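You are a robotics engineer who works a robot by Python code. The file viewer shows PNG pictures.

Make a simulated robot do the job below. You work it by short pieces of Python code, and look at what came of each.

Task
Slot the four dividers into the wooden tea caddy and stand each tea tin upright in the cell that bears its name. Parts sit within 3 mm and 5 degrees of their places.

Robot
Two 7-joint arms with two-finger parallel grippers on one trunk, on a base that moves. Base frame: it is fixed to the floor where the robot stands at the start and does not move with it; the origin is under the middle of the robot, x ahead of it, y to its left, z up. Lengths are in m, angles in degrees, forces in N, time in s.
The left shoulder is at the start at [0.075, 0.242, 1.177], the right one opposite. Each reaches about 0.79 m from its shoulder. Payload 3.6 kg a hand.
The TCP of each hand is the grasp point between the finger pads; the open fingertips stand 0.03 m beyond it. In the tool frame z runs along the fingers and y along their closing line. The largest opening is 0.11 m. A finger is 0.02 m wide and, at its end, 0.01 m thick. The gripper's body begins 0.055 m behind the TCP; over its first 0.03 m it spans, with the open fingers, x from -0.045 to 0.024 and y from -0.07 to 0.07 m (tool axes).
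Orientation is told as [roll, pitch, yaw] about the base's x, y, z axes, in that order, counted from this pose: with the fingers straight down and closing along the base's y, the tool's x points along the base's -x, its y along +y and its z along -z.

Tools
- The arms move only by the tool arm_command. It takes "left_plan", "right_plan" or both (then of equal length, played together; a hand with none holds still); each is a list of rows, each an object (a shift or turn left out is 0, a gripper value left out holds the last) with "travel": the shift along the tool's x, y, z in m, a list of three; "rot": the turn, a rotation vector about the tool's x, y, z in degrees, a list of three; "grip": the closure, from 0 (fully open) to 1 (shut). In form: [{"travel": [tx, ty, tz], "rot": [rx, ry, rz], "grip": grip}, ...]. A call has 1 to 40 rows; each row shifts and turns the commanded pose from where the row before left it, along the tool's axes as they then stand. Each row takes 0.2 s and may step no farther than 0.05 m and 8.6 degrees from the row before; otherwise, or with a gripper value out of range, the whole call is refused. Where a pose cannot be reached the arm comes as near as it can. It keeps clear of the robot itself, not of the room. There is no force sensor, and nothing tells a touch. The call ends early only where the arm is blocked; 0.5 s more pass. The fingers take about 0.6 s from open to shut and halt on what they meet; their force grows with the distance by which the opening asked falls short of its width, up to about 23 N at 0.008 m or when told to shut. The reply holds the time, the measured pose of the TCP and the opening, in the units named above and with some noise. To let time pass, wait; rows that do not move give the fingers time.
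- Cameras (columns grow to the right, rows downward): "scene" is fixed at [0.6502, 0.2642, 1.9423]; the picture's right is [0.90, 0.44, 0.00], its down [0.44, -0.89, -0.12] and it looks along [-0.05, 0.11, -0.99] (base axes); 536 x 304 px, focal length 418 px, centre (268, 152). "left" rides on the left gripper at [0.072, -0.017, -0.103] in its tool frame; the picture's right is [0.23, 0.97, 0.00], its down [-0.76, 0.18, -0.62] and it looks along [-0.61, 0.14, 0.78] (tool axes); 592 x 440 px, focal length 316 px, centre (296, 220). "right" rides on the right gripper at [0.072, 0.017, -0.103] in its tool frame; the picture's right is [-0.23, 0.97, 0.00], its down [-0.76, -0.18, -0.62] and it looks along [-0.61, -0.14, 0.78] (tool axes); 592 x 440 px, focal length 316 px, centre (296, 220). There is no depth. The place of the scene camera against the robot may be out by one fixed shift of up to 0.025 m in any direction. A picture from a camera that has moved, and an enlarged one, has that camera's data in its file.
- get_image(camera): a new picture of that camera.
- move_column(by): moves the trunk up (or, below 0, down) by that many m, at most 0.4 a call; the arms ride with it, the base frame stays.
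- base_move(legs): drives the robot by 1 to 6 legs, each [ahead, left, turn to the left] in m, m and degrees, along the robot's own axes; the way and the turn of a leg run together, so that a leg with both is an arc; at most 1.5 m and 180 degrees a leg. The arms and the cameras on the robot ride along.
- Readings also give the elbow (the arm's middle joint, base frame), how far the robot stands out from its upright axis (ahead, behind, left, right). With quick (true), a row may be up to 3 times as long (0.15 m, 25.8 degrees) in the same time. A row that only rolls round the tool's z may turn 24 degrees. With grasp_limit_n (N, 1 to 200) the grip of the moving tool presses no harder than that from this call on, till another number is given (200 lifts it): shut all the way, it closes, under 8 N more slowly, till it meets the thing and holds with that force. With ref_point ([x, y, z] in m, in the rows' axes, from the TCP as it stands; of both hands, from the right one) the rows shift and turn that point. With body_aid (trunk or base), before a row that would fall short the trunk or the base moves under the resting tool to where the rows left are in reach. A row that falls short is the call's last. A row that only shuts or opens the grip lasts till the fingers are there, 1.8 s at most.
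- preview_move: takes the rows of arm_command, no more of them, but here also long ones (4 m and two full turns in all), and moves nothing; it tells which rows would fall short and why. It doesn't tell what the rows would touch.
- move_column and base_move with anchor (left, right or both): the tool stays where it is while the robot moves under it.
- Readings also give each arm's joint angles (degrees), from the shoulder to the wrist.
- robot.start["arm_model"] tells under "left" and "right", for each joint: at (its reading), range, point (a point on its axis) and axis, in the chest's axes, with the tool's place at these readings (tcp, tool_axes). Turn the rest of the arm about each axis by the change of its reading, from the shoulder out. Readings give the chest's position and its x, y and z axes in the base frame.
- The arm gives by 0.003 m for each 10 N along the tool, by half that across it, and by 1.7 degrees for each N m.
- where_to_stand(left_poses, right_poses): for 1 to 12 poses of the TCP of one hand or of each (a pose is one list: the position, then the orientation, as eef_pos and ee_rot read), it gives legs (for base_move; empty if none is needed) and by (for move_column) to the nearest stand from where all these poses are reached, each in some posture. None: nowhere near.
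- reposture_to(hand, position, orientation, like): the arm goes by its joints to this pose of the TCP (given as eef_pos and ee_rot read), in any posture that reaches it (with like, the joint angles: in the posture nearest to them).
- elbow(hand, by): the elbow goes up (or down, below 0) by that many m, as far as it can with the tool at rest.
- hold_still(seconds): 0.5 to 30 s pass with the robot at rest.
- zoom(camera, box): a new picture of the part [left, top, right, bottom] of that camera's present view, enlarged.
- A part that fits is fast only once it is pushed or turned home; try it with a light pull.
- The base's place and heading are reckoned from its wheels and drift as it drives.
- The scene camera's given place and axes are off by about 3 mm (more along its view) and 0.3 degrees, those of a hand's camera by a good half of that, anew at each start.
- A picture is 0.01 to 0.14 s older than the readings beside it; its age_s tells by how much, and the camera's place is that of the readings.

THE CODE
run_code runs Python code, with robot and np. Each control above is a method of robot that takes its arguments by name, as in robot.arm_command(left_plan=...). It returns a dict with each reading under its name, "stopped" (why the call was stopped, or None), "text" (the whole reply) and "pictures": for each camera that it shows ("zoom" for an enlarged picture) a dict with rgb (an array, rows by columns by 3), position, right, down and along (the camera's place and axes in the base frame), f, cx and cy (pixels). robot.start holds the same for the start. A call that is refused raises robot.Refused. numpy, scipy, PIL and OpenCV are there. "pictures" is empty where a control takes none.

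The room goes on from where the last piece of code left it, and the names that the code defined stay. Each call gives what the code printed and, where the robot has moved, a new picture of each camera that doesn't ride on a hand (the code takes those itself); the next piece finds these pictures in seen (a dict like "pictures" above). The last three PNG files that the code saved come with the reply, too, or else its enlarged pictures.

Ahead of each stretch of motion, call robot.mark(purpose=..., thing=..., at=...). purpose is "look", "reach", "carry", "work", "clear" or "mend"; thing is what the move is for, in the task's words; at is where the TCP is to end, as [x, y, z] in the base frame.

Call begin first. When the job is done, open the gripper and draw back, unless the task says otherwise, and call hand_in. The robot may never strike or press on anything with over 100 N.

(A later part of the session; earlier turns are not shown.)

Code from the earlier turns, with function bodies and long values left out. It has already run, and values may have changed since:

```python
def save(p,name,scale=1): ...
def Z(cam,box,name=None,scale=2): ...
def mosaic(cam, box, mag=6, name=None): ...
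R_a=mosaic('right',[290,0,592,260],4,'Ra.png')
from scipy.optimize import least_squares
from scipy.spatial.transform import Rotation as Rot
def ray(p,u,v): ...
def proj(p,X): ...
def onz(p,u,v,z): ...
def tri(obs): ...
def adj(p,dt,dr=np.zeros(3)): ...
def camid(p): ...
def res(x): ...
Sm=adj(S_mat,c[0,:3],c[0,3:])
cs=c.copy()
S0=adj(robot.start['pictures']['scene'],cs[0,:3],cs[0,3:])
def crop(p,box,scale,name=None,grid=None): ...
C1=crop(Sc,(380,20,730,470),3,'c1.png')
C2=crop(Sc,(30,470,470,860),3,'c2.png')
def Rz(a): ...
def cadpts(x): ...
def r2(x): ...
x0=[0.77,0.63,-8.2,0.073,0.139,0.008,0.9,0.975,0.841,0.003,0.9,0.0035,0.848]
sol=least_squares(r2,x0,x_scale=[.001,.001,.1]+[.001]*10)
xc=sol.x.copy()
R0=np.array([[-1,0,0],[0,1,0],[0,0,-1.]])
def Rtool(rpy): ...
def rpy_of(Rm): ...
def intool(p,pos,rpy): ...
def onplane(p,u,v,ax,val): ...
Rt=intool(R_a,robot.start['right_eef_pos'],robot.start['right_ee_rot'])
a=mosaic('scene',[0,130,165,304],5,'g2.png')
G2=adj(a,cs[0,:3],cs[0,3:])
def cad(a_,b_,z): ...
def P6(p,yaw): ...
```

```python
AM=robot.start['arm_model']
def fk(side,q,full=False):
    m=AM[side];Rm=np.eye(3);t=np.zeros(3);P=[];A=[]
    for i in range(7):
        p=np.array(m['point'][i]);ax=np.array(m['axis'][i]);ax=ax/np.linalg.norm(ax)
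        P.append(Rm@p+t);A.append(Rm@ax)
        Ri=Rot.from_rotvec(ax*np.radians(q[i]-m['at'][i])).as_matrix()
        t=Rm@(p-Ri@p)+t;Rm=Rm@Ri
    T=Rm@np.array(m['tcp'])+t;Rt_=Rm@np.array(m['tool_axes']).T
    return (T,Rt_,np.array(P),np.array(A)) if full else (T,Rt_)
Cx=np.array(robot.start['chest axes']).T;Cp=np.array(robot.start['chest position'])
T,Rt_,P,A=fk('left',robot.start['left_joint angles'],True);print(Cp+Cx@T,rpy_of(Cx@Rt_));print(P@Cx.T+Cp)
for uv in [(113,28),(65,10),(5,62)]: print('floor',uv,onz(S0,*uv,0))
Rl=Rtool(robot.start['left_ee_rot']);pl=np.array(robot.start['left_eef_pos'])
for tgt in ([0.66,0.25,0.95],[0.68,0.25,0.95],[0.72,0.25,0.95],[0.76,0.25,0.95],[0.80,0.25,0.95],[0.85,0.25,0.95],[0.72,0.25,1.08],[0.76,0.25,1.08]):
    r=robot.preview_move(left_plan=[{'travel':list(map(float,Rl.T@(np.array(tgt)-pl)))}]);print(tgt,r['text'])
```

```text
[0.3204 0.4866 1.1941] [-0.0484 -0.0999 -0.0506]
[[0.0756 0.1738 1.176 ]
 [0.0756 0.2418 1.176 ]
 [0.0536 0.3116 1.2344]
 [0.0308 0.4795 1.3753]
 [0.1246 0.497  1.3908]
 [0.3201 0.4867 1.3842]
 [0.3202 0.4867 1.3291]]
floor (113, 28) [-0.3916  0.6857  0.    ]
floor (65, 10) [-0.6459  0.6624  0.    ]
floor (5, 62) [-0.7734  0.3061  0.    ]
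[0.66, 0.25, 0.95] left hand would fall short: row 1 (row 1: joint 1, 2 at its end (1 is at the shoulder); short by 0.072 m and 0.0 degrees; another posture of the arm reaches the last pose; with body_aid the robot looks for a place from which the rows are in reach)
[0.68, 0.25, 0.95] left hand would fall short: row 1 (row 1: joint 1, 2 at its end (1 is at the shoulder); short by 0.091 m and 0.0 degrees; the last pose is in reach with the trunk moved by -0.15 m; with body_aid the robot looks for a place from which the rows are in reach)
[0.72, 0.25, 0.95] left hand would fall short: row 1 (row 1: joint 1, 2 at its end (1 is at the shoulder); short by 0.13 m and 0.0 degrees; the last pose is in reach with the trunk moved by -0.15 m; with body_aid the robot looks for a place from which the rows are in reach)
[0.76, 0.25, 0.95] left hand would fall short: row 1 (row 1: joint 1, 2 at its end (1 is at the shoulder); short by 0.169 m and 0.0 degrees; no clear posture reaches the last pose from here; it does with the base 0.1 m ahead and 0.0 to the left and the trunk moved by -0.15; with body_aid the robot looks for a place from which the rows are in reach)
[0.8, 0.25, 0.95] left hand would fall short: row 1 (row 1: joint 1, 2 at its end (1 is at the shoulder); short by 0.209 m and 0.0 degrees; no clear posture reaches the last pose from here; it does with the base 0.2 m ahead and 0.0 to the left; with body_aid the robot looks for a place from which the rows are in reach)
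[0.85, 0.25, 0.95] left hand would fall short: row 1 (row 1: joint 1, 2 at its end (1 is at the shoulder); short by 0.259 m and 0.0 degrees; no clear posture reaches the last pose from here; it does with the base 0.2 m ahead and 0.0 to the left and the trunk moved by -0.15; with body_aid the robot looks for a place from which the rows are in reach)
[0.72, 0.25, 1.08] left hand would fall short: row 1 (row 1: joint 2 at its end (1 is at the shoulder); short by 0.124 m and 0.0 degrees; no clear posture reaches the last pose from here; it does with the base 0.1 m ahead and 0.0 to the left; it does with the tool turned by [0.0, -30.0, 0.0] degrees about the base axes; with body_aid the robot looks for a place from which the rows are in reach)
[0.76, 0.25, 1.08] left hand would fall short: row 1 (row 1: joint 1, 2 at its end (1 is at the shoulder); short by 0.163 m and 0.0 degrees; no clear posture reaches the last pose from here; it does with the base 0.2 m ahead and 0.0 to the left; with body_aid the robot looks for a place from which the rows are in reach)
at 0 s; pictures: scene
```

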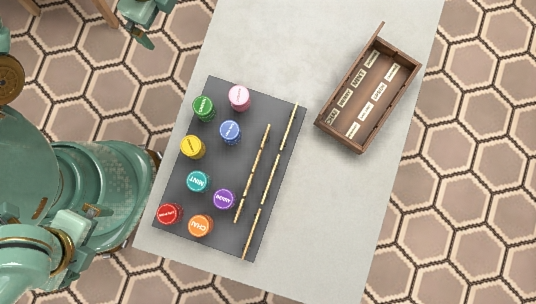

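```python
import time,re
def probe(tgt):
    r=robot.preview_move(left_plan=[{'travel':list(map(float,Rl.T@(np.array(tgt)-pl)))}]);return r['text']
t0=time.time()
for z in (0.95,0.85,0.75):
    for x in np.arange(0.64,0.80,0.01):
        t=probe([x,0.24,z])
        k='base' if 'with the base' in t else (re.search(r'trunk moved by (\S+)',t).group(1) if 'trunk moved' in t else ('post' if 'another posture' in t else ('ok' if 'fall short' not in t else 'none')))
        print(z,round(x,3),k,end=' | ')
        if k in('base','none'): break
    print(time.time()-t0)
```

```text
0.95 0.64 post | 0.95 0.65 post | 0.95 0.66 post | 0.95 0.67 post | 0.95 0.68 -0.15 | 0.95 0.69 -0.05 | 0.95 0.7 -0.1 | 0.95 0.71 -0.1 | 0.95 0.72 -0.15 | 0.95 0.73 -0.2 | 0.95 0.74 -0.25 | 0.95 0.75 base | 2.357396364212036
0.85 0.64 post | 0.85 0.65 post | 0.85 0.66 post | 0.85 0.67 -0.1 | 0.85 0.68 -0.15 | 0.85 0.69 -0.15 | 0.85 0.7 -0.2 | 0.85 0.71 -0.2 | 0.85 0.72 -0.25 | 0.85 0.73 -0.15 | 0.85 0.74 -0.2 | 0.85 0.75 -0.2 | 0.85 0.76 -0.25 | 0.85 0.77 -0.25 | 0.85 0.78 base | 5.239093065261841
0.75 0.64 -0.1 | 0.75 0.65 -0.1 | 0.75 0.66 -0.15 | 0.75 0.67 -0.15 | 0.75 0.68 -0.15 | 0.75 0.69 -0.2 | 0.75 0.7 -0.2 | 0.75 0.71 -0.2 | 0.75 0.72 -0.25 | 0.75 0.73 -0.25 | 0.75 0.74 -0.25 | 0.75 0.75 -0.2 | 0.75 0.76 -0.2 | 0.75 0.77 -0.25 | 0.75 0.78 -0.25 | 0.75 0.79 base | 8.408440589904785
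at 0 s; pictures: scene
```

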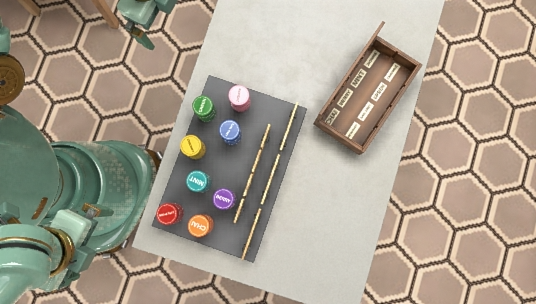

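```python
def rv2m(v):
    th=np.linalg.norm(v)
    if th<1e-12: return np.eye(3)
    k=v/th;K=np.array([[0,-k[2],k[1]],[k[2],0,-k[0]],[-k[1],k[0],0]]);return np.eye(3)+np.sin(th)*K+(1-np.cos(th))*K@K
ARM={}
for sd in('left','right'):
    m=AM[sd];ax=np.array(m['axis']);ax/=np.linalg.norm(ax,axis=1)[:,None]
    K=np.array([[[0,-k[2],k[1]],[k[2],0,-k[0]],[-k[1],k[0],0]] for k in ax])
    U,_,Vt=np.linalg.svd(np.array(m['tool_axes']).T)
    ARM[sd]=dict(p=np.array(m['point']),ax=ax,K=K,K2=K@K,at=np.array(m['at']),tcp=np.array(m['tcp']),Rt=U@Vt,lo=np.array(m['range'])[:,0],hi=np.array(m['range'])[:,1])
def fkb(sd,Q):
    m=ARM[sd];n=len(Q);Rm=np.tile(np.eye(3),(n,1,1));t=np.zeros((n,3));P=[];A=[]
    th=np.radians(Q-m['at'])
    for i in range(7):
        P.append(Rm@m['p'][i]+t);A.append(Rm@m['ax'][i])
        Ri=np.eye(3)+np.sin(th[:,i])[:,None,None]*m['K'][i]+(1-np.cos(th[:,i]))[:,None,None]*m['K2'][i]
        t=np.einsum('nij,nj->ni',Rm,m['p'][i]-Ri@m['p'][i])+t;Rm=Rm@Ri
    return Rm@m['tcp']+t,Rm@m['Rt'],np.stack(P,1),np.stack(A,1)
def ikb(sd,Q,Tp,TR,iters=60,center=0.0):
    m=ARM[sd];Q=Q.copy();mid=(m['lo']+m['hi'])/2;half=(m['hi']-m['lo'])/2
    for it in range(iters):
        T,Rm,P,A=fkb(sd,Q)
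        e=np.concatenate([Tp-T,0.2*Rot.from_matrix(TR@Rm.transpose(0,2,1)).as_rotvec()],1)
        J=np.concatenate([np.cross(A,T[:,None]-P),0.2*A],2).transpose(0,2,1)
        Ji=J.transpose(0,2,1)@np.linalg.inv(J@J.transpose(0,2,1)+1e-4*np.eye(6))
        dq=np.einsum('nij,nj->ni',Ji,e)
        if center and it<iters-8:
            g=-center*((Q-mid)/half)**7
            dq+=g-np.einsum('nij,nj->ni',Ji@J,g)
        dq=np.degrees(dq);dq/=np.maximum(1,np.abs(dq).max(1)/20)[:,None]
        Q=np.clip(Q+dq,m['lo'],m['hi'])
    T,Rm,P,A=fkb(sd,Q)
    err=np.linalg.norm(Tp-T,axis=1)+0.2*np.linalg.norm(Rot.from_matrix(TR@Rm.transpose(0,2,1)).as_rotvec(),axis=1)
    return Q,err,P
def chest_guess(B,h,by):
    x=0.0563-0.42*by;tl=np.arcsin(x/0.366)
    return np.array([B[0],B[1],0])+Rz(h)@np.array([x,0,1.1788+by]),Rz(h)@rv2m(np.array([0,tl,0]))
def stand(s,d): return (0.391-d)*np.array([0.988,0.156])+s*np.array([-0.156,0.988])
KP={'long':([0.587,0.31,0.91],-83),'longUp':([0.587,0.31,1.06],-83),'s1':([0.618,0.458,0.91],-83),'s3':([0.652,0.175,0.91],-83),'s3up':([0.652,0.175,1.05],-83),
'Lpl':(cad(0,0,0.91),-98),'Lup':(cad(0,0,1.06),-98),'Sa':(cad(0,.065,0.91),-8),'Sau':(cad(0,.065,1.06),-8),'Sb':(cad(0,.065,0.91),-188),
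'FL':(cad(.032,.097,0.945),-40),'FLu':(cad(.032,.097,1.06),-40),'NLu':(cad(-.032,.097,1.1),-40),'brk':([0.45,0.13,0.945],-40),'brkU':([0.45,0.13,1.06],-40),'grn':([0.405,0.402,0.945],-40),'grnU':([0.405,0.402,1.06],-40),'jas':([0.474,0.465,0.945],-40)}
rng=np.random.default_rng(0)
def evalstand(B,h,by,n=60):
    cp,cR=chest_guess(B,h,by);m=ARM['left'];out={}
    Tp=np.repeat([cR.T@(np.array(p)-cp) for p,y in KP.values()],n,0);TR=np.repeat([cR.T@Rtool([0,0,y]) for p,y in KP.values()],n,0)
    Q,err,P=ikb('left',rng.uniform(m['lo'],m['hi'],(len(Tp),7)),Tp,TR,60,0.3)
    El=P[:,3]@cR.T+cp
    mg=np.minimum(Q-m['lo'],m['hi']-Q).min(1)
    for i,k in enumerate(KP):
        sl=slice(i*n,(i+1)*n);d={}
        for q,e,g,el in zip(Q[sl],err[sl],mg[sl],El[sl]):
            if e<1e-3 and el[2]>1.0:
                fam=('F' if q[1]>90 else 'U')+('+' if q[5]>0 else '-')
                if fam not in d or g>d[fam][0]: d[fam]=(g,q,el)
        out[k]=d
    return out
t0=time.time()
for h,by,s in [(-30,-0.15,0.38),(-45,-0.1,0.47),(-45,-0.15,0.48),(-60,-0.1,0.54),(-75,-0.1,0.6)]:
    B=stand(s,0.29);o=evalstand(B,h,by);cp,cR=chest_guess(B,h,by)
    print(h,by,B,'S',cp+cR@ARM['left']['p'][1])
    for fam in('U+','U-','F+','F-'): print('  ',fam,' '.join(f"{k}:{o[k][fam][0]:.0f}" if fam in o[k] else f"{k}:X" for k in KP))
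print(time.time()-t0)
z=Z('left',[100,0,592,120],'front.png',2)
```

```text
-30 -0.15 [0.0405 0.3912] S [0.2806 0.5313 1.0227]
   U+ long:22 longUp:26 s1:25 s3:31 s3up:31 Lpl:33 Lup:29 Sa:37 Sau:28 Sb:37 FL:44 FLu:X NLu:22 brk:32 brkU:18 grn:X grnU:10 jas:X
   U- long:25 longUp:X s1:22 s3:29 s3up:6 Lpl:29 Lup:30 Sa:37 Sau:30 Sb:31 FL:45 FLu:X NLu:22 brk:20 brkU:0 grn:X grnU:X jas:X
   F+ long:11 longUp:6 s1:25 s3:X s3up:X Lpl:38 Lup:22 Sa:20 Sau:22 Sb:41 FL:31 FLu:X NLu:16 brk:X brkU:X grn:X grnU:10 jas:X
   F- long:11 longUp:X s1:25 s3:X s3up:X Lpl:26 Lup:3 Sa:28 Sau:4 Sb:28 FL:24 FLu:X NLu:X brk:X brkU:X grn:X grnU:X jas:X
-45 -0.1 [0.0265 0.4801] S [0.28   0.568  1.0739]
   U+ long:X longUp:28 s1:25 s3:31 s3up:41 Lpl:38 Lup:36 Sa:46 Sau:36 Sb:46 FL:52 FLu:36 NLu:31 brk:34 brkU:22 grn:X grnU:6 jas:X
   U- long:34 longUp:8 s1:25 s3:40 s3up:17 Lpl:37 Lup:37 Sa:46 Sau:38 Sb:38 FL:52 FLu:36 NLu:34 brk:29 brkU:10 grn:X grnU:X jas:X
   F+ long:7 longUp:14 s1:23 s3:X s3up:X Lpl:43 Lup:29 Sa:14 Sau:23 Sb:48 FL:44 FLu:33 NLu:22 brk:X brkU:X grn:X grnU:6 jas:X
   F- long:16 longUp:8 s1:25 s3:X s3up:X Lpl:36 Lup:12 Sa:36 Sau:12 Sb:36 FL:34 FLu:18 NLu:5 brk:X brkU:X grn:X grnU:X jas:X
-45 -0.15 [0.0249 0.49  ] S [0.2931 0.5632 1.0227]
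   U+ long:19 longUp:24 s1:24 s3:31 s3up:31 Lpl:34 Lup:28 Sa:45 Sau:26 Sb:45 FL:41 FLu:23 NLu:20 brk:32 brkU:17 grn:X grnU:12 jas:X
   U- long:25 longUp:X s1:21 s3:30 s3up:8 Lpl:35 Lup:29 Sa:45 Sau:29 Sb:24 FL:44 FLu:26 NLu:20 brk:20 brkU:1 grn:X grnU:X jas:X
   F+ long:9 longUp:11 s1:24 s3:X s3up:X Lpl:46 Lup:22 Sa:19 Sau:24 Sb:44 FL:28 FLu:25 NLu:16 brk:X brkU:X grn:X grnU:12 jas:X
   F- long:18 longUp:X s1:24 s3:X s3up:X Lpl:27 Lup:2 Sa:29 Sau:3 Sb:29 FL:25 FLu:7 NLu:X brk:X brkU:X grn:X grnU:X jas:X
-60 -0.1 [0.0155 0.5493] S [0.2832 0.5685 1.0739]
   U+ long:19 longUp:28 s1:25 s3:30 s3up:38 Lpl:50 Lup:35 Sa:57 Sau:33 Sb:56 FL:51 FLu:29 NLu:26 brk:34 brkU:22 grn:X grnU:6 jas:X
   U- long:34 longUp:7 s1:25 s3:39 s3up:18 Lpl:50 Lup:39 Sa:56 Sau:34 Sb:25 FL:50 FLu:32 NLu:31 brk:29 brkU:10 grn:X grnU:X jas:X
   F+ long:8 longUp:24 s1:25 s3:7 s3up:2 Lpl:37 Lup:26 Sa:12 Sau:21 Sb:34 FL:39 FLu:29 NLu:17 brk:X brkU:X grn:X grnU:6 jas:X
   F- long:30 longUp:8 s1:25 s3:8 s3up:4 Lpl:34 Lup:12 Sa:36 Sau:12 Sb:36 FL:35 FLu:17 NLu:5 brk:X brkU:X grn:X grnU:X jas:X
-75 -0.1 [0.0062 0.6086] S [0.2697 0.5579 1.0739]
   U+ long:21 longUp:13 s1:27 s3:33 s3up:34 Lpl:56 Lup:30 Sa:55 Sau:28 Sb:55 FL:48 FLu:17 NLu:18 brk:31 brkU:19 grn:X grnU:6 jas:X
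   U- long:34 longUp:14 s1:27 s3:40 s3up:27 Lpl:50 Lup:32 Sa:55 Sau:28 Sb:21 FL:45 FLu:17 NLu:20 brk:29 brkU:11 grn:X grnU:X jas:X
   F+ long:17 longUp:28 s1:27 s3:19 s3up:12 Lpl:24 Lup:18 Sa:21 Sau:18 Sb:22 FL:29 FLu:26 NLu:11 brk:11 brkU:8 grn:X grnU:6 jas:X
   F- long:34 longUp:8 s1:27 s3:17 s3up:16 Lpl:26 Lup:12 Sa:23 Sau:13 Sb:23 FL:31 FLu:25 NLu:12 brk:13 brkU:9 grn:X grnU:X jas:X
5.254279851913452
at 0 s; pictures: front.png
```

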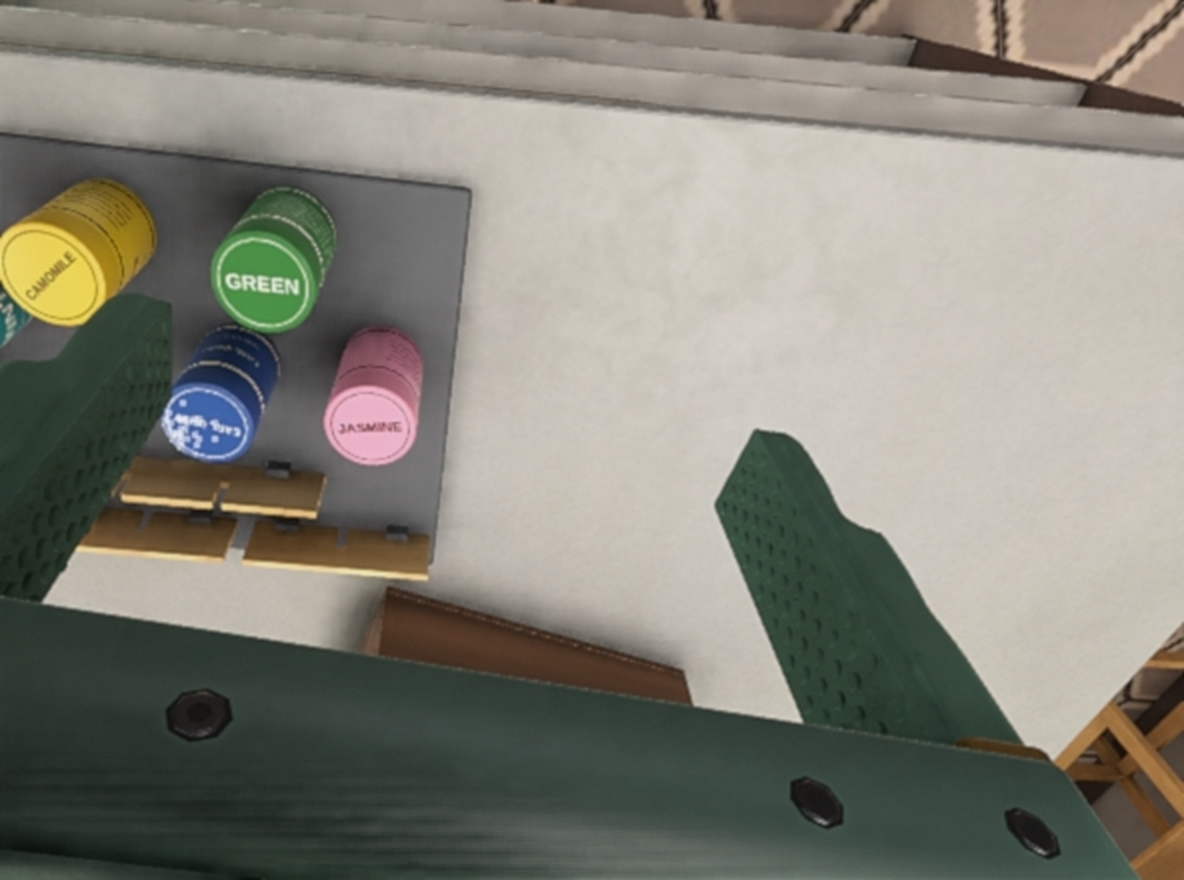

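```python
q=np.array([[0,90,0,a_,0,0,0] for a_ in (2,10,20,30,40,120,130,135,140,144)],float)
T,Rm,P,A=fkb('left',q);print(np.linalg.norm(P[:,5]-P[:,1],axis=1))
KP['jasU']=([0.474,0.465,1.05],-40);KP['earl']=([0.493,0.378,0.945],-40);KP['s3up']=([0.652,0.175,0.98],-83);KP['longUp']=([0.587,0.31,1.0],-83)
KP['brkU']=([0.45,0.13,1.04],-40);KP['grnU']=([0.42,0.402,1.04],-40)
for h in (-60,-75,-90):
  for by in (-0.05,-0.1,-0.15):
    for sS in (0.55,0.58):
        cp,cR=chest_guess([0,0],h,by);S=(cp+cR@ARM['left']['p'][1])[:2]
        B=stand(sS-S@np.array([-0.156,0.988]),0.285);o=evalstand(B,h,by,50)
        print(h,by,sS,B,'S',B+S)
        for fam in('U+','F+','F-'): print('  ',fam,' '.join(f"{k}:{o[k][fam][0]:.0f}" if fam in o[k] else f"{k}:X" for k in KP))
```

```text
asU:9 earl:20
   F+ long:6 longUp:13 s1:19 s3:X s3up:X Lpl:46 Lup:39 Sa:14 Sau:6 Sb:43 FL:42 FLu:35 NLu:23 brk:X brkU:X grn:5 grnU:11 jas:4 jasU:9 earl:20
   F- long:17 longUp:20 s1:33 s3:X s3up:X Lpl:41 Lup:20 Sa:39 Sau:21 Sb:41 FL:39 FLu:23 NLu:13 brk:X brkU:X grn:5 grnU:11 jas:4 jasU:9 earl:21
-60 -0.1 0.55 [0.0154 0.5824] S [0.283  0.6016]
   U+ long:18 longUp:23 s1:27 s3:34 s3up:40 Lpl:46 Lup:35 Sa:56 Sau:34 Sb:56 FL:52 FLu:31 NLu:27 brk:30 brkU:20 grn:0 grnU:10 jas:0 jasU:10 earl:15
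   F+ long:8 longUp:15 s1:27 s3:X s3up:X Lpl:36 Lup:27 Sa:9 Sau:17 Sb:37 FL:40 FLu:29 NLu:18 brk:X brkU:X grn:0 grnU:10 jas:0 jasU:10 earl:15
   F- long:24 longUp:18 s1:27 s3:1 s3up:X Lpl:35 Lup:11 Sa:36 Sau:12 Sb:36 FL:36 FLu:16 NLu:5 brk:X brkU:X grn:0 grnU:5 jas:0 jasU:2 earl:15
-60 -0.1 0.58 [0.0107 0.6121] S [0.2783 0.6313]
   U+ long:18 longUp:24 s1:30 s3:33 s3up:24 Lpl:43 Lup:36 Sa:52 Sau:33 Sb:52 FL:51 FLu:32 NLu:28 brk:24 brkU:13 grn:6 grnU:15 jas:5 jasU:14 earl:21
   F+ long:8 longUp:16 s1:23 s3:X s3up:X Lpl:45 Lup:29 Sa:8 Sau:15 Sb:40 FL:40 FLu:29 NLu:19 brk:X brkU:X grn:6 grnU:15 jas:5 jasU:14 earl:21
   F- long:20 longUp:18 s1:31 s3:X s3up:X Lpl:36 Lup:11 Sa:36 Sau:12 Sb:36 FL:35 FLu:16 NLu:4 brk:X brkU:X grn:6 grnU:7 jas:5 jasU:4 earl:21
-60 -0.15 0.55 [0.0124 0.6015] S [0.2903 0.6028]
   U+ long:19 longUp:27 s1:28 s3:36 s3up:40 Lpl:44 Lup:26 Sa:46 Sau:24 Sb:44 FL:39 FLu:21 NLu:18 brk:26 brkU:13 grn:3 grnU:16 jas:3 jasU:6 earl:17
   F+ long:11 longUp:18 s1:22 s3:X s3up:X Lpl:32 Lup:20 Sa:5 Sau:19 Sb:32 FL:26 FLu:16 NLu:14 brk:X brkU:X grn:3 grnU:16 jas:3 jasU:14 earl:17
   F- long:25 longUp:10 s1:25 s3:1 s3up:X Lpl:27 Lup:2 Sa:28 Sau:3 Sb:28 FL:24 FLu:8 NLu:X brk:X brkU:X grn:3 grnU:X jas:3 jasU:X earl:18
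-60 -0.15 0.58 [0.0077 0.6311] S [0.2857 0.6325]
   U+ long:20 longUp:27 s1:32 s3:32 s3up:X Lpl:41 Lup:27 Sa:47 Sau:25 Sb:45 FL:40 FLu:X NLu:19 brk:20 brkU:5 grn:9 grnU:21 jas:7 jasU:10 earl:23
   F+ long:11 longUp:15 s1:29 s3:X s3up:X Lpl:44 Lup:23 Sa:8 Sau:19 Sb:39 FL:32 FLu:25 NLu:15 brk:X brkU:X grn:9 grnU:21 jas:7 jasU:17 earl:23
   F- long:20 longUp:11 s1:25 s3:X s3up:X Lpl:28 Lup:2 Sa:28 Sau:3 Sb:28 FL:24 FLu:6 NLu:X brk:X brkU:X grn:9 grnU:X jas:7 jasU:X earl:18
-75 -0.05 0.55 [0.0079 0.6296] S [0.2661 0.599 ]
   U+ long:19 longUp:25 s1:27 s3:35 s3up:40 Lpl:53 Lup:42 Sa:53 Sau:40 Sb:53 FL:54 FLu:36 NLu:32 brk:30 brkU:22 grn:X grnU:6 jas:1 jasU:5 earl:16
   F+ long:7 longUp:16 s1:24 s3:7 s3up:9 Lpl:31 Lup:28 Sa:24 Sau:16 Sb:27 FL:30 FLu:25 NLu:14 brk:6 brkU:4 grn:X grnU:6 jas:1 jasU:7 earl:16
   F- long:38 longUp:28 s1:31 s3:1 s3up:6 Lpl:31 Lup:20 Sa:27 Sau:21 Sb:26 FL:33 FLu:27 NLu:14 brk:6 brkU:6 grn:X grnU:6 jas:1 jasU:7 earl:16
-75 -0.05 0.58 [0.0032 0.6593] S [0.2614 0.6286]
   U+ long:20 longUp:25 s1:26 s3:22 s3up:20 Lpl:53 Lup:41 Sa:54 Sau:40 Sb:54 FL:52 FLu:35 NLu:33 brk:25 brkU:17 grn:6 grnU:12 jas:6 jasU:8 earl:22
   F+ long:9 longUp:16 s1:24 s3:X s3up:X Lpl:35 Lup:27 Sa:20 Sau:13 Sb:30 FL:30 FLu:29 NLu:16 brk:X brkU:X grn:6 grnU:11 jas:6 jasU:11 earl:22
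   F- long:30 longUp:26 s1:35 s3:X s3up:X Lpl:35 Lup:20 Sa:30 Sau:21 Sb:30 FL:36 FLu:25 NLu:14 brk:1 brkU:1 grn:6 grnU:12 jas:6 jasU:11 earl:22
-75 -0.1 0.55 [0.0047 0.65  ] S [0.2682 0.5993]
   U+ long:22 longUp:30 s1:22 s3:37 s3up:40 Lpl:56 Lup:32 Sa:55 Sau:29 Sb:54 FL:43 FLu:23 NLu:22 brk:27 brkU:17 grn:1 grnU:11 jas:2 jasU:2 earl:17
   F+ long:12 longUp:21 s1:30 s3:9 s3up:8 Lpl:20 Lup:20 Sa:17 Sau:21 Sb:25 FL:29 FLu:25 NLu:11 brk:5 brkU:2 grn:1 grnU:11 jas:2 jasU:12 earl:17
   F- long:30 longUp:19 s1:30 s3:8 s3up:11 Lpl:31 Lup:12 Sa:26 Sau:13 Sb:26 FL:33 FLu:21 NLu:5 brk:7 brkU:5 grn:1 grnU:6 jas:2 jasU:3 earl:17
-75 -0.1 0.58 [0.     0.6797] S [0.2635 0.629 ]
   U+ long:22 longUp:29 s1:25 s3:24 s3up:X Lpl:55 Lup:32 Sa:56 Sau:30 Sb:52 FL:46 FLu:25 NLu:23 brk:21 brkU:10 grn:7 grnU:16 jas:0 jasU:X earl:23
   F+ long:12 longUp:20 s1:29 s3:1 s3up:X Lpl:32 Lup:22 Sa:X Sau:17 Sb:29 FL:32 FLu:26 NLu:14 brk:0 brkU:X grn:7 grnU:16 jas:7 jasU:16 earl:23
   F- long:31 longUp:19 s1:34 s3:X s3up:X Lpl:34 Lup:12 Sa:29 Sau:13 Sb:30 FL:33 FLu:19 NLu:7 brk:2 brkU:X grn:7 grnU:7 jas:7 jasU:5 earl:23
-75 -0.15 0.55 [0.0015 0.6703] S [0.2703 0.5997]
   U+ long:25 longUp:22 s1:21 s3:42 s3up:33 Lpl:44 Lup:22 Sa:43 Sau:18 Sb:41 FL:35 FLu:4 NLu:10 brk:22 brkU:9 grn:5 grnU:12 jas:6 jasU:2 earl:14
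   F+ long:15 longUp:24 s1:32 s3:11 s3up:6 Lpl:26 Lup:17 Sa:13 Sau:17 Sb:24 FL:22 FLu:23 NLu:9 brk:4 brkU:X grn:5 grnU:18 jas:6 jasU:9 earl:20
   F- long:26 longUp:11 s1:25 s3:13 s3up:10 Lpl:27 Lup:3 Sa:26 Sau:9 Sb:26 FL:26 FLu:23 NLu:7 brk:6 brkU:1 grn:5 grnU:X jas:6 jasU:X earl:18
-75 -0.15 0.58 [-0.0032  0.7   ] S [0.2657 0.6293]
   U+ long:25 longUp:26 s1:22 s3:17 s3up:X Lpl:43 Lup:23 Sa:43 Sau:20 Sb:42 FL:36 FLu:9 NLu:12 brk:16 brkU:5 grn:10 grnU:15 jas:10 jasU:X earl:17
   F+ long:17 longUp:27 s1:34 s3:X s3up:X Lpl:30 Lup:18 Sa:11 Sau:9 Sb:26 FL:20 FLu:24 NLu:12 brk:X brkU:X grn:10 grnU:22 jas:10 jasU:12 earl:25
   F- long:25 longUp:11 s1:25 s3:1 s3up:X Lpl:29 Lup:3 Sa:28 Sau:7 Sb:29 FL:26 FLu:21 NLu:X brk:1 brkU:X grn:10 grnU:X jas:10 jasU:X earl:18
-90 -0.05 0.55 [-0.0018  0.6913] S [0.2396 0.5948]
   U+ long:31 longUp:28 s1:37 s3:34 s3up:33 Lpl:53 Lup:35 Sa:51 Sau:32 Sb:48 FL:38 FLu:X NLu:21 brk:25 brkU:16 grn:3 grnU:9 jas:6 jasU:11 earl:16
   F+ long:18 longUp:28 s1:26 s3:9 s3up:17 Lpl:28 Lup:18 Sa:36 Sau:22 Sb:36 FL:30 FLu:25 NLu:14 brk:17 brkU:18 grn:3 grnU:9 jas:5 jasU:11 earl:20
   F- long:42 longUp:28 s1:26 s3:5 s3up:7 Lpl:28 Lup:20 Sa:17 Sau:22 Sb:15 FL:27 FLu:24 NLu:18 brk:18 brkU:19 grn:3 grnU:9 jas:6 jasU:11 earl:20
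-90 -0.05 0.58 [-0.0065  0.7209] S [0.2349 0.6245]
   U+ long:29 longUp:29 s1:41 s3:X s3up:X Lpl:52 Lup:37 Sa:53 Sau:33 Sb:55 FL:38 FLu:2 NLu:24 brk:20 brkU:18 grn:8 grnU:14 jas:10 jasU:X earl:16
   F+ long:19 longUp:31 s1:27 s3:X s3up:X Lpl:27 Lup:21 Sa:34 Sau:24 Sb:33 FL:33 FLu:26 NLu:16 brk:13 brkU:13 grn:8 grnU:14 jas:10 jasU:15 earl:25
   F- long:42 longUp:29 s1:32 s3:X s3up:X Lpl:27 Lup:22 Sa:34 Sau:25 Sb:20 FL:31 FLu:26 NLu:18 brk:11 brkU:16 grn:8 grnU:14 jas:10 jasU:15 earl:25
-90 -0.1 0.55 [-0.005   0.7115] S [0.2364 0.5943]
   U+ long:29 longUp:29 s1:37 s3:32 s3up:23 Lpl:54 Lup:24 Sa:50 Sau:14 Sb:52 FL:32 FLu:X NLu:0 brk:20 brkU:15 grn:4 grnU:4 jas:8 jasU:16 earl:15
   F+ long:25 longUp:25 s1:25 s3:17 s3up:18 Lpl:25 Lup:16 Sa:30 Sau:19 Sb:33 FL:30 FLu:X NLu:10 brk:18 brkU:13 grn:4 grnU:14 jas:7 jasU:9 earl:22
   F- long:35 longUp:19 s1:25 s3:8 s3up:10 Lpl:25 Lup:16 Sa:34 Sau:20 Sb:18 FL:30 FLu:X NLu:14 brk:22 brkU:13 grn:4 grnU:7 jas:8 jasU:4 earl:22
-90 -0.1 0.58 [-0.0097  0.7412] S [0.2317 0.624 ]
   U+ long:31 longUp:30 s1:41 s3:X s3up:X Lpl:54 Lup:25 Sa:51 Sau:18 Sb:53 FL:33 FLu:X NLu:7 brk:17 brkU:20 grn:10 grnU:3 jas:12 jasU:16 earl:14
   F+ long:27 longUp:34 s1:30 s3:X s3up:X Lpl:24 Lup:19 Sa:31 Sau:19 Sb:30 FL:30 FLu:X NLu:11 brk:14 brkU:6 grn:10 grnU:19 jas:12 jasU:11 earl:26
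   F- long:34 longUp:21 s1:31 s3:X s3up:X Lpl:25 Lup:14 Sa:31 Sau:20 Sb:21 FL:32 FLu:X NLu:15 brk:16 brkU:14 grn:10 grnU:8 jas:12 jasU:6 earl:27
-90 -0.15 0.55 [-0.0082  0.7317] S [0.2332 0.5939]
   U+ long:30 longUp:30 s1:40 s3:25 s3up:X Lpl:41 Lup:8 Sa:40 Sau:X Sb:40 FL:X FLu:X NLu:X brk:14 brkU:18 grn:8 grnU:5 jas:11 jasU:19 earl:15
   F+ long:32 longUp:34 s1:24 s3:18 s3up:X Lpl:22 Lup:16 Sa:29 Sau:19 Sb:28 FL:18 FLu:X NLu:13 brk:17 brkU:4 grn:8 grnU:21 jas:11 jasU:1 earl:19
   F- long:26 longUp:11 s1:24 s3:12 s3up:X Lpl:23 Lup:6 Sa:29 Sau:21 Sb:20 FL:17 FLu:X NLu:X brk:19 brkU:7 grn:8 grnU:X jas:11 jasU:X earl:18
-90 -0.15 0.58 [-0.0129  0.7613] S [0.2285 0.6235]
   U+ long:30 longUp:31 s1:41 s3:X s3up:X Lpl:39 Lup:10 Sa:43 Sau:X Sb:42 FL:X FLu:X NLu:X brk:19 brkU:25 grn:13 grnU:4 jas:15 jasU:16 earl:15
   F+ long:31 longUp:35 s1:28 s3:X s3up:X Lpl:22 Lup:18 Sa:29 Sau:20 Sb:24 FL:20 FLu:X NLu:13 brk:11 brkU:X grn:13 grnU:22 jas:15 jasU:4 earl:20
   F- long:28 longUp:13 s1:26 s3:X s3up:X Lpl:25 Lup:16 Sa:30 Sau:21 Sb:23 FL:20 FLu:X NLu:X brk:17 brkU:9 grn:13 grnU:X jas:15 jasU:X earl:19
at 0 s; pictures: none, as the robot has not moved
```

```python
for h in (-60,-70):
  for by in (0,):
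    for sS in (0.56,0.575):
        cp,cR=chest_guess([0,0],h,by);S=(cp+cR@ARM['left']['p'][1])[:2]
        B=stand(sS-S@np.array([-0.156,0.988]),0.29);o=evalstand(B,h,by,120)
        print(h,by,sS,B,'S',B+S)
        for fam in('U+','U-'): print('  ',fam,' '.join(f"{k}:{o[k][fam][0]:.0f}" if fam in o[k] else f"{k}:X" for k in KP))
for fam in('U+','U-'):
  for k in KP:
    if fam in o[k]: print(fam,k,KP[k][1],o[k][fam][1].round(0),o[k][fam][2].round(2))
```

```text
-60 0 0.56 [0.0149 0.5532] S [0.2618 0.6084]
   U+ long:17 longUp:20 s1:25 s3:35 s3up:39 Lpl:48 Lup:48 Sa:53 Sau:55 Sb:53 FL:52 FLu:50 NLu:48 brk:31 brkU:25 grn:3 grnU:5 jas:4 jasU:5 earl:19
   U- long:49 longUp:37 s1:34 s3:35 s3up:38 Lpl:48 Lup:48 Sa:52 Sau:53 Sb:44 FL:52 FLu:50 NLu:49 brk:48 brkU:32 grn:3 grnU:5 jas:4 jasU:5 earl:19
-60 0 0.575 [0.0126 0.568 ] S [0.2595 0.6232]
   U+ long:18 longUp:21 s1:26 s3:19 s3up:27 Lpl:47 Lup:47 Sa:53 Sau:54 Sb:52 FL:52 FLu:50 NLu:50 brk:29 brkU:23 grn:5 grnU:8 jas:6 jasU:7 earl:22
   U- long:52 longUp:37 s1:36 s3:19 s3up:27 Lpl:51 Lup:47 Sa:52 Sau:55 Sb:46 FL:51 FLu:50 NLu:50 brk:46 brkU:33 grn:6 grnU:8 jas:6 jasU:7 earl:22
-70 0 0.56 [0.0081 0.5967] S [0.2608 0.6083]
   U+ long:18 longUp:23 s1:28 s3:34 s3up:38 Lpl:51 Lup:55 Sa:49 Sau:54 Sb:50 FL:51 FLu:50 NLu:44 brk:31 brkU:25 grn:3 grnU:5 jas:4 jasU:5 earl:19
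   U- long:49 longUp:37 s1:35 s3:34 s3up:38 Lpl:52 Lup:55 Sa:49 Sau:53 Sb:35 FL:51 FLu:50 NLu:48 brk:48 brkU:32 grn:3 grnU:5 jas:4 jasU:5 earl:19
-70 0 0.575 [0.0057 0.6116] S [0.2584 0.6231]
   U+ long:18 longUp:21 s1:27 s3:18 s3up:26 Lpl:52 Lup:55 Sa:50 Sau:54 Sb:49 FL:52 FLu:50 NLu:45 brk:28 brkU:22 grn:6 grnU:8 jas:6 jasU:7 earl:22
   U- long:52 longUp:37 s1:37 s3:18 s3up:26 Lpl:53 Lup:53 Sa:50 Sau:54 Sb:36 FL:52 FLu:50 NLu:48 brk:49 brkU:34 grn:6 grnU:8 jas:6 jasU:7 earl:22
U+ long -83 [  68.   68.  -63.   92. -136.  107.  154.] [0.56 0.6  1.11]
U+ longUp -83 [  92.   71.  -79.   93. -131.  117.  151.] [0.57 0.6  1.17]
U+ s1 -83 [ -27.   78.   30.  107. -135.  106.  145.] [0.54 0.74 1.12]
U+ s3 -83 [  93.   30. -103.   20. -105.   96.  127.] [0.48 0.4  1.14]
U+ s3up -83 [ 101.   34. -103.   28. -112.  105.  127.] [0.5  0.42 1.18]
U+ Lpl -98 [ 82.  33.  95.  75.  69. 110.   8.] [0.52 0.47 1.1 ]
U+ Lup -98 [115.  33.  85.  75.  41. 109.   8.] [0.52 0.47 1.25]
U+ Sa -8 [ 80.  43.  97.  70.  69. 110.  93.] [0.54 0.52 1.11]
U+ Sau -8 [116.  43.  83.  70.  41. 110.  93.] [0.55 0.52 1.24]
U+ Sb -188 [ 81.  43.  98.  70.  68. 109. -86.] [0.55 0.52 1.11]
U+ FL -40 [ 87.  54.  95.  54.  63. 109.  67.] [0.56 0.57 1.14]
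U+ FLu -40 [118.  53.  81.  52.  40. 112.  67.] [0.56 0.57 1.23]
U+ NLu -40 [125.  42.  76.  75.  34. 110.  55.] [0.54 0.53 1.28]
U+ brk -40 [ 104.   32. -108.   68. -108.   93. -144.] [0.49 0.41 1.19]
U+ brkU -40 [ 116.   32. -111.   67. -104.  102. -150.] [0.48 0.42 1.25]
U+ grn -40 [  77.   77.  -76.  138. -133.  107. -124.] [0.57 0.64 1.15]
U+ grnU -40 [  99.   79.  -77.  136. -123.  122. -135.] [0.57 0.64 1.18]
U+ jas -40 [131. -16. 129. 138.  72.  57.  85.] [0.29 0.35 1.32]
U+ jasU -40 [ -40.   83.   66.  137. -130.  133. -157.] [0.55 0.73 1.16]
U+ earl -40 [  77.   81.  -74.  122. -129.  105. -142.] [0.57 0.66 1.15]
U- long -83 [  61.   66.  -54.   92.  112. -112.   44.] [0.56 0.6  1.1 ]
U- longUp -83 [  85.   70.  -70.   93.  127. -121.   51.] [0.57 0.6  1.15]
U- s1 -83 [ -20.   75.   26.  107.  112. -111.   33.] [0.54 0.74 1.1 ]
U- s3 -83 [ 92.  12.  98.  20. -64. -98. -14.] [0.45 0.38 1.14]
U- s3up -83 [105.  10. 119.  28. -89. -99. -17.] [0.43 0.36 1.19]
U- Lpl -98 [  82.   33.   94.   75.  -39. -111. -101.] [0.52 0.47 1.1 ]
U- Lup -98 [ 117.   33.   86.   75.  -72. -106. -103.] [0.52 0.47 1.25]
U- Sa -8 [  77.   42.   96.   70.  -34. -114.  -13.] [0.54 0.52 1.09]
U- Sau -8 [ 116.   43.   82.   70.  -68. -110.  -16.] [0.55 0.52 1.24]
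U- Sb -188 [ -30.   61.   62.   70.  105. -124. -121.] [0.5  0.79 1.07]
U- FL -40 [  88.   54.   95.   54.  -48. -108.  -43.] [0.56 0.57 1.14]
U- FLu -40 [ 120.   53.   82.   52.  -70. -110.  -40.] [0.56 0.57 1.24]
U- NLu -40 [ 121.   43.   74.   75.  -67. -116.  -52.] [0.54 0.53 1.26]
U- brk -40 [  86.   33.  -75.   68.  115. -115.  101.] [0.49 0.42 1.12]
U- brkU -40 [ 101.   33.  -84.   67.  130. -121.  106.] [0.49 0.41 1.19]
U- grn -40 [  62.   76.  -60.  138.  117. -113.  127.] [0.57 0.64 1.13]
U- grnU -40 [ 102.   79.  -81.  136.  141. -121.  129.] [0.57 0.64 1.19]
U- jas -40 [ -30.   76.   36.  138.  118. -117.  108.] [0.54 0.75 1.12]
U- jasU -40 [ -38.   83.   65.  137.  149. -134.  122.] [0.55 0.73 1.16]
U- earl -40 [  51.   78.  -46.  122.  118. -113.  107.] [0.57 0.66 1.13]
at 0 s; pictures: none, as the robot has not moved
```

```python
def rows_from(p0,R0_,way):
    rows=[];p=np.array(p0,float);Rm=R0_
    for P,Rn in way:
        rows.append({'travel':[float(v) for v in Rm.T@(P-p)],'rot':[float(v) for v in np.degrees(Rot.from_matrix(Rm.T@Rn).as_rotvec())]});p=P;Rm=Rn
    return rows
def prev_stand(B,h,seq):
    way=[(Rz(-h)@(np.array(p,float)-[B[0],B[1],0]),Rtool([0,0,y-h])) for p,y in seq]
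    return robot.preview_move(left_plan=rows_from(pl,Rl,way))['text']
def up(p,z): return [p[0],p[1],z]
def pp(pk,y1,pc,y2,z1=1.0,z2=1.06): return [(up(pk,z1),y1),(pk,y1),(up(pk,z1),y1),(up(pc,z2),y2),(pc,y2),(up(pc,z2),y2)]
SEQ={'long+s3':pp([0.587,0.31,0.91],-83,cad(0,0,0.91),-98)+pp([0.652,0.175,0.91],-83,cad(0,-.065,0.91),-8),
's1+s2':pp([0.618,0.458,0.91],-83,cad(0,0.065,0.91),-8)+pp([0.635,0.315,0.91],-83,cad(0,0,0.91),-188),
'brk+chai':pp([0.45,0.13,0.945],-110,cad(.032,-.097,0.945),-60,1.05)+pp([0.532,0.139,0.945],-110,cad(-.032,-.097,0.945),-30,1.05),
'grn+jas':pp([0.405,0.402,0.945],-110,cad(.032,.032,0.945),-60,1.05)+pp([0.474,0.465,0.945],-110,cad(-.032,.097,0.945),-30,1.05,1.09),
'camo':pp([0.425,0.302,0.945],-110,cad(.032,.097,0.945),-60,1.05)}
for h in (-75,-85,-95):
    for sS in (0.55,0.57):
        cp,cR=chest_guess([0,0],h,0);S=(cp+cR@ARM['left']['p'][1])[:2]
        B=stand(sS-S@np.array([-0.156,0.988]),0.28);print(h,sS,B,B+S)
        for k,s_ in SEQ.items(): print('    ',k,prev_stand(B,h,s_)[:230])
```

```text
-75 0.55 [0.0161 0.61  ] [0.2688 0.5994]
     long+s3 every row is in reach
     s1+s2 every row is in reach
     brk+chai every row is in reach
     grn+jas left hand would fall short: row 3 (row 3: joint 4 at its end (1 is at the shoulder); short by 0.082 m and 0.0 degrees; another posture of the arm reaches the last pose; with body_aid the robot looks for a place from which the rows
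     camo every row is in reach
-75 0.57 [0.013  0.6297] [0.2657 0.6192]
     long+s3 every row is in reach
     s1+s2 every row is in reach
     brk+chai every row is in reach
     grn+jas every row is in reach
     camo every row is in reach
-85 0.55 [0.0095 0.6518] [0.2566 0.5975]
     long+s3 every row is in reach
     s1+s2 every row is in reach
     brk+chai every row is in reach
     grn+jas every row is in reach
     camo every row is in reach
-85 0.57 [0.0064 0.6715] [0.2534 0.6173]
     long+s3 every row is in reach
     s1+s2 every row is in reach
     brk+chai every row is in reach
     grn+jas every row is in reach
     camo every row is in reach
-95 0.55 [0.0033 0.6908] [0.2372 0.5945]
     long+s3 every row is in reach
     s1+s2 every row is in reach
     brk+chai every row is in reach
     grn+jas every row is in reach
     camo every row is in reach
-95 0.57 [0.0002 0.7106] [0.2341 0.6142]
     long+s3 left hand would fall short: row 7, 8, 9 (row 7: the arm is stretched; short by 0.006 m and 0.0 degrees; another posture of the arm reaches the last pose; with body_aid the robot looks for a place from which the rows are in reach)
     s1+s2 every row is in reach
     brk+chai every row is in reach
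     grn+jas every row is in reach
     camo every row is in reach
at 0 s; pictures: scene
```

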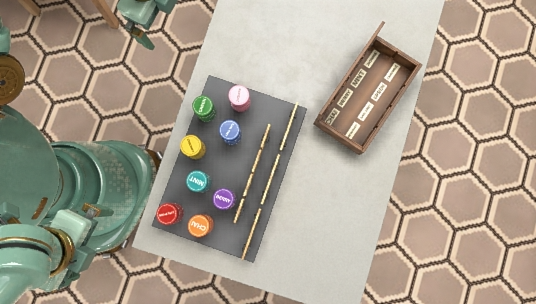

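```python
robot.mark(purpose='reach',thing='long divider',at=[0.53,0.396,1.195])
r=robot.base_move(legs=[[-0.14,0.36,-45]])
print(r['text'])
L1=robot.get_image(camera='left')['pictures']['left'];save(L1,'L1.png',2)
```

```text
time: 3.8
left_eef_pos: [0.5809, 0.4903, 1.1944]
left_ee_rot: [0.0, 0.0, -45.3]
left_gripper_width: 0.1102
left_joint angles: [29.4, 131.9, -15.2, 107.1, 163.9, -106.7, 36.8]
left_elbow: [0.373, 0.6915, 1.3756]
right_eef_pos: [0.3409, 0.1296, 1.2171]
right_ee_rot: [0.0, 0.0, -45.2]
right_gripper_width: 0.1101
right_joint angles: [136.9, 0.0, -94.5, 77.6, -90.3, 115.5, -141.0]
right_elbow: [0.083, -0.002, 1.3706]
trunk travel left (down, up): [-0.293, 0.47]
robot x, y, heading: [0.008, 0.3767, -45.1]
stands out: [0.466, 0.279, 0.558, 0.295]
chest position: [0.0495, 0.3356, 1.1796]
chest axes: [[0.696, -0.7013, -0.1541], [0.7097, 0.7045, -0.0005], [0.1089, -0.109, 0.9881]]
at 4 s; pictures: scene, L1.png
```

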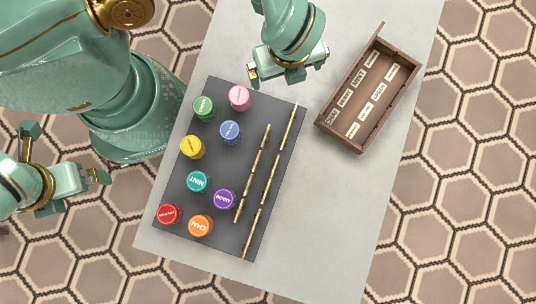

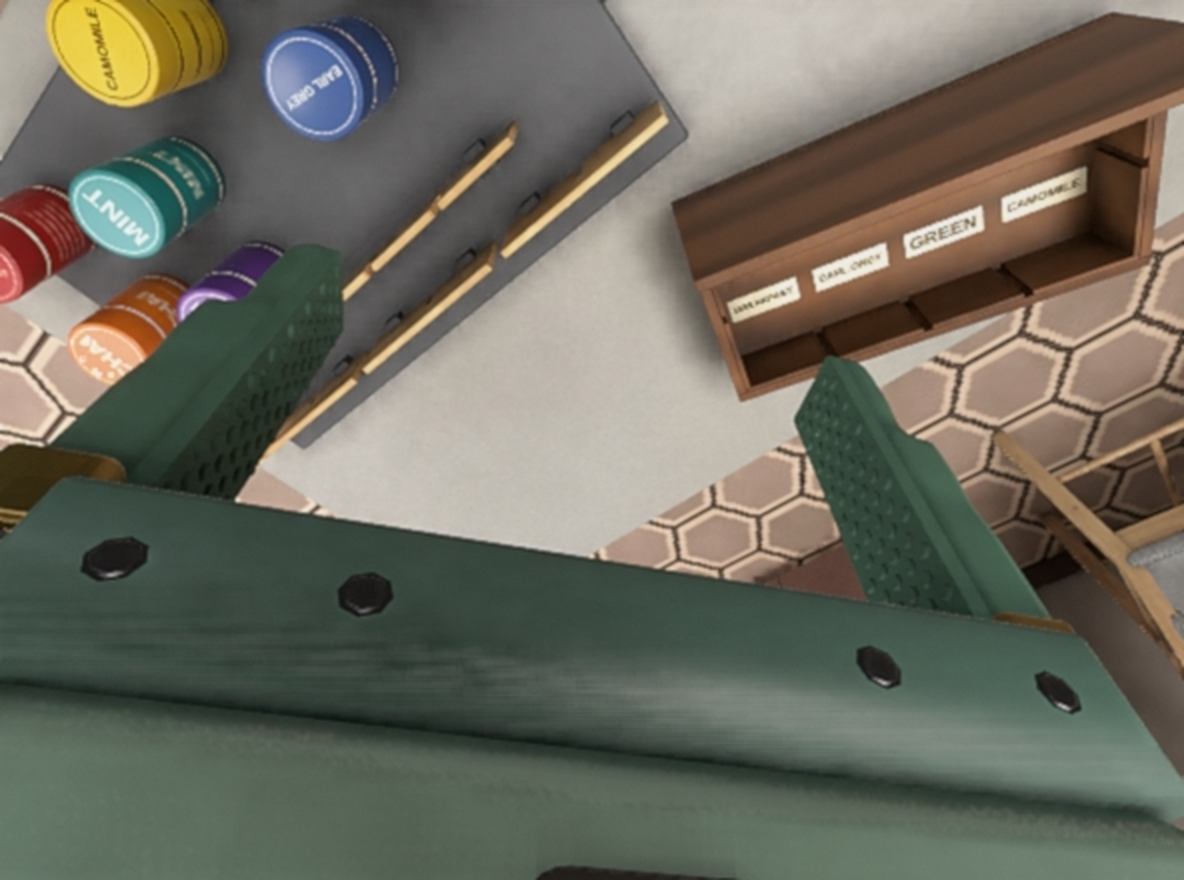

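```python
ps=[robot.get_image(camera='left') for i in range(6)]
for p in ps: print(p['pictures']['left']['position'],p['pictures']['left']['along'],p['pictures']['left']['right'],p.get('left_eef_pos'),p.get('left_ee_rot'))
print(ps[0].keys())
L1c=mosaic('left',[325,0,592,215],5,'L1c.png')
L1m=mosaic('left',[0,0,360,240],4,'L1m.png')
S1=mosaic('scene',[235,0,345,100],8,'S1.png')
```

```text
[0.5189 0.5318 1.2965] [ 0.5276 -0.3319 -0.782 ] [ 0.5317  0.8469 -0.0009] None None
[0.5189 0.5318 1.2965] [ 0.5276 -0.3319 -0.782 ] [ 0.5317  0.8469 -0.0009] None None
[0.5189 0.5318 1.2965] [ 0.5276 -0.3319 -0.782 ] [ 0.5317  0.8469 -0.0009] None None
[0.5189 0.5318 1.2965] [ 0.5276 -0.3319 -0.782 ] [ 0.5317  0.8469 -0.0009] None None
[0.5189 0.5318 1.2965] [ 0.5276 -0.3319 -0.782 ] [ 0.5317  0.8469 -0.0009] None None
[0.5189 0.5318 1.2965] [ 0.5276 -0.3319 -0.782 ] [ 0.5317  0.8469 -0.0009] None None
dict_keys(['stopped', 'text', 'taken', 'pictures'])
at 4 s; pictures: L1c.png, L1m.png, S1.png
```

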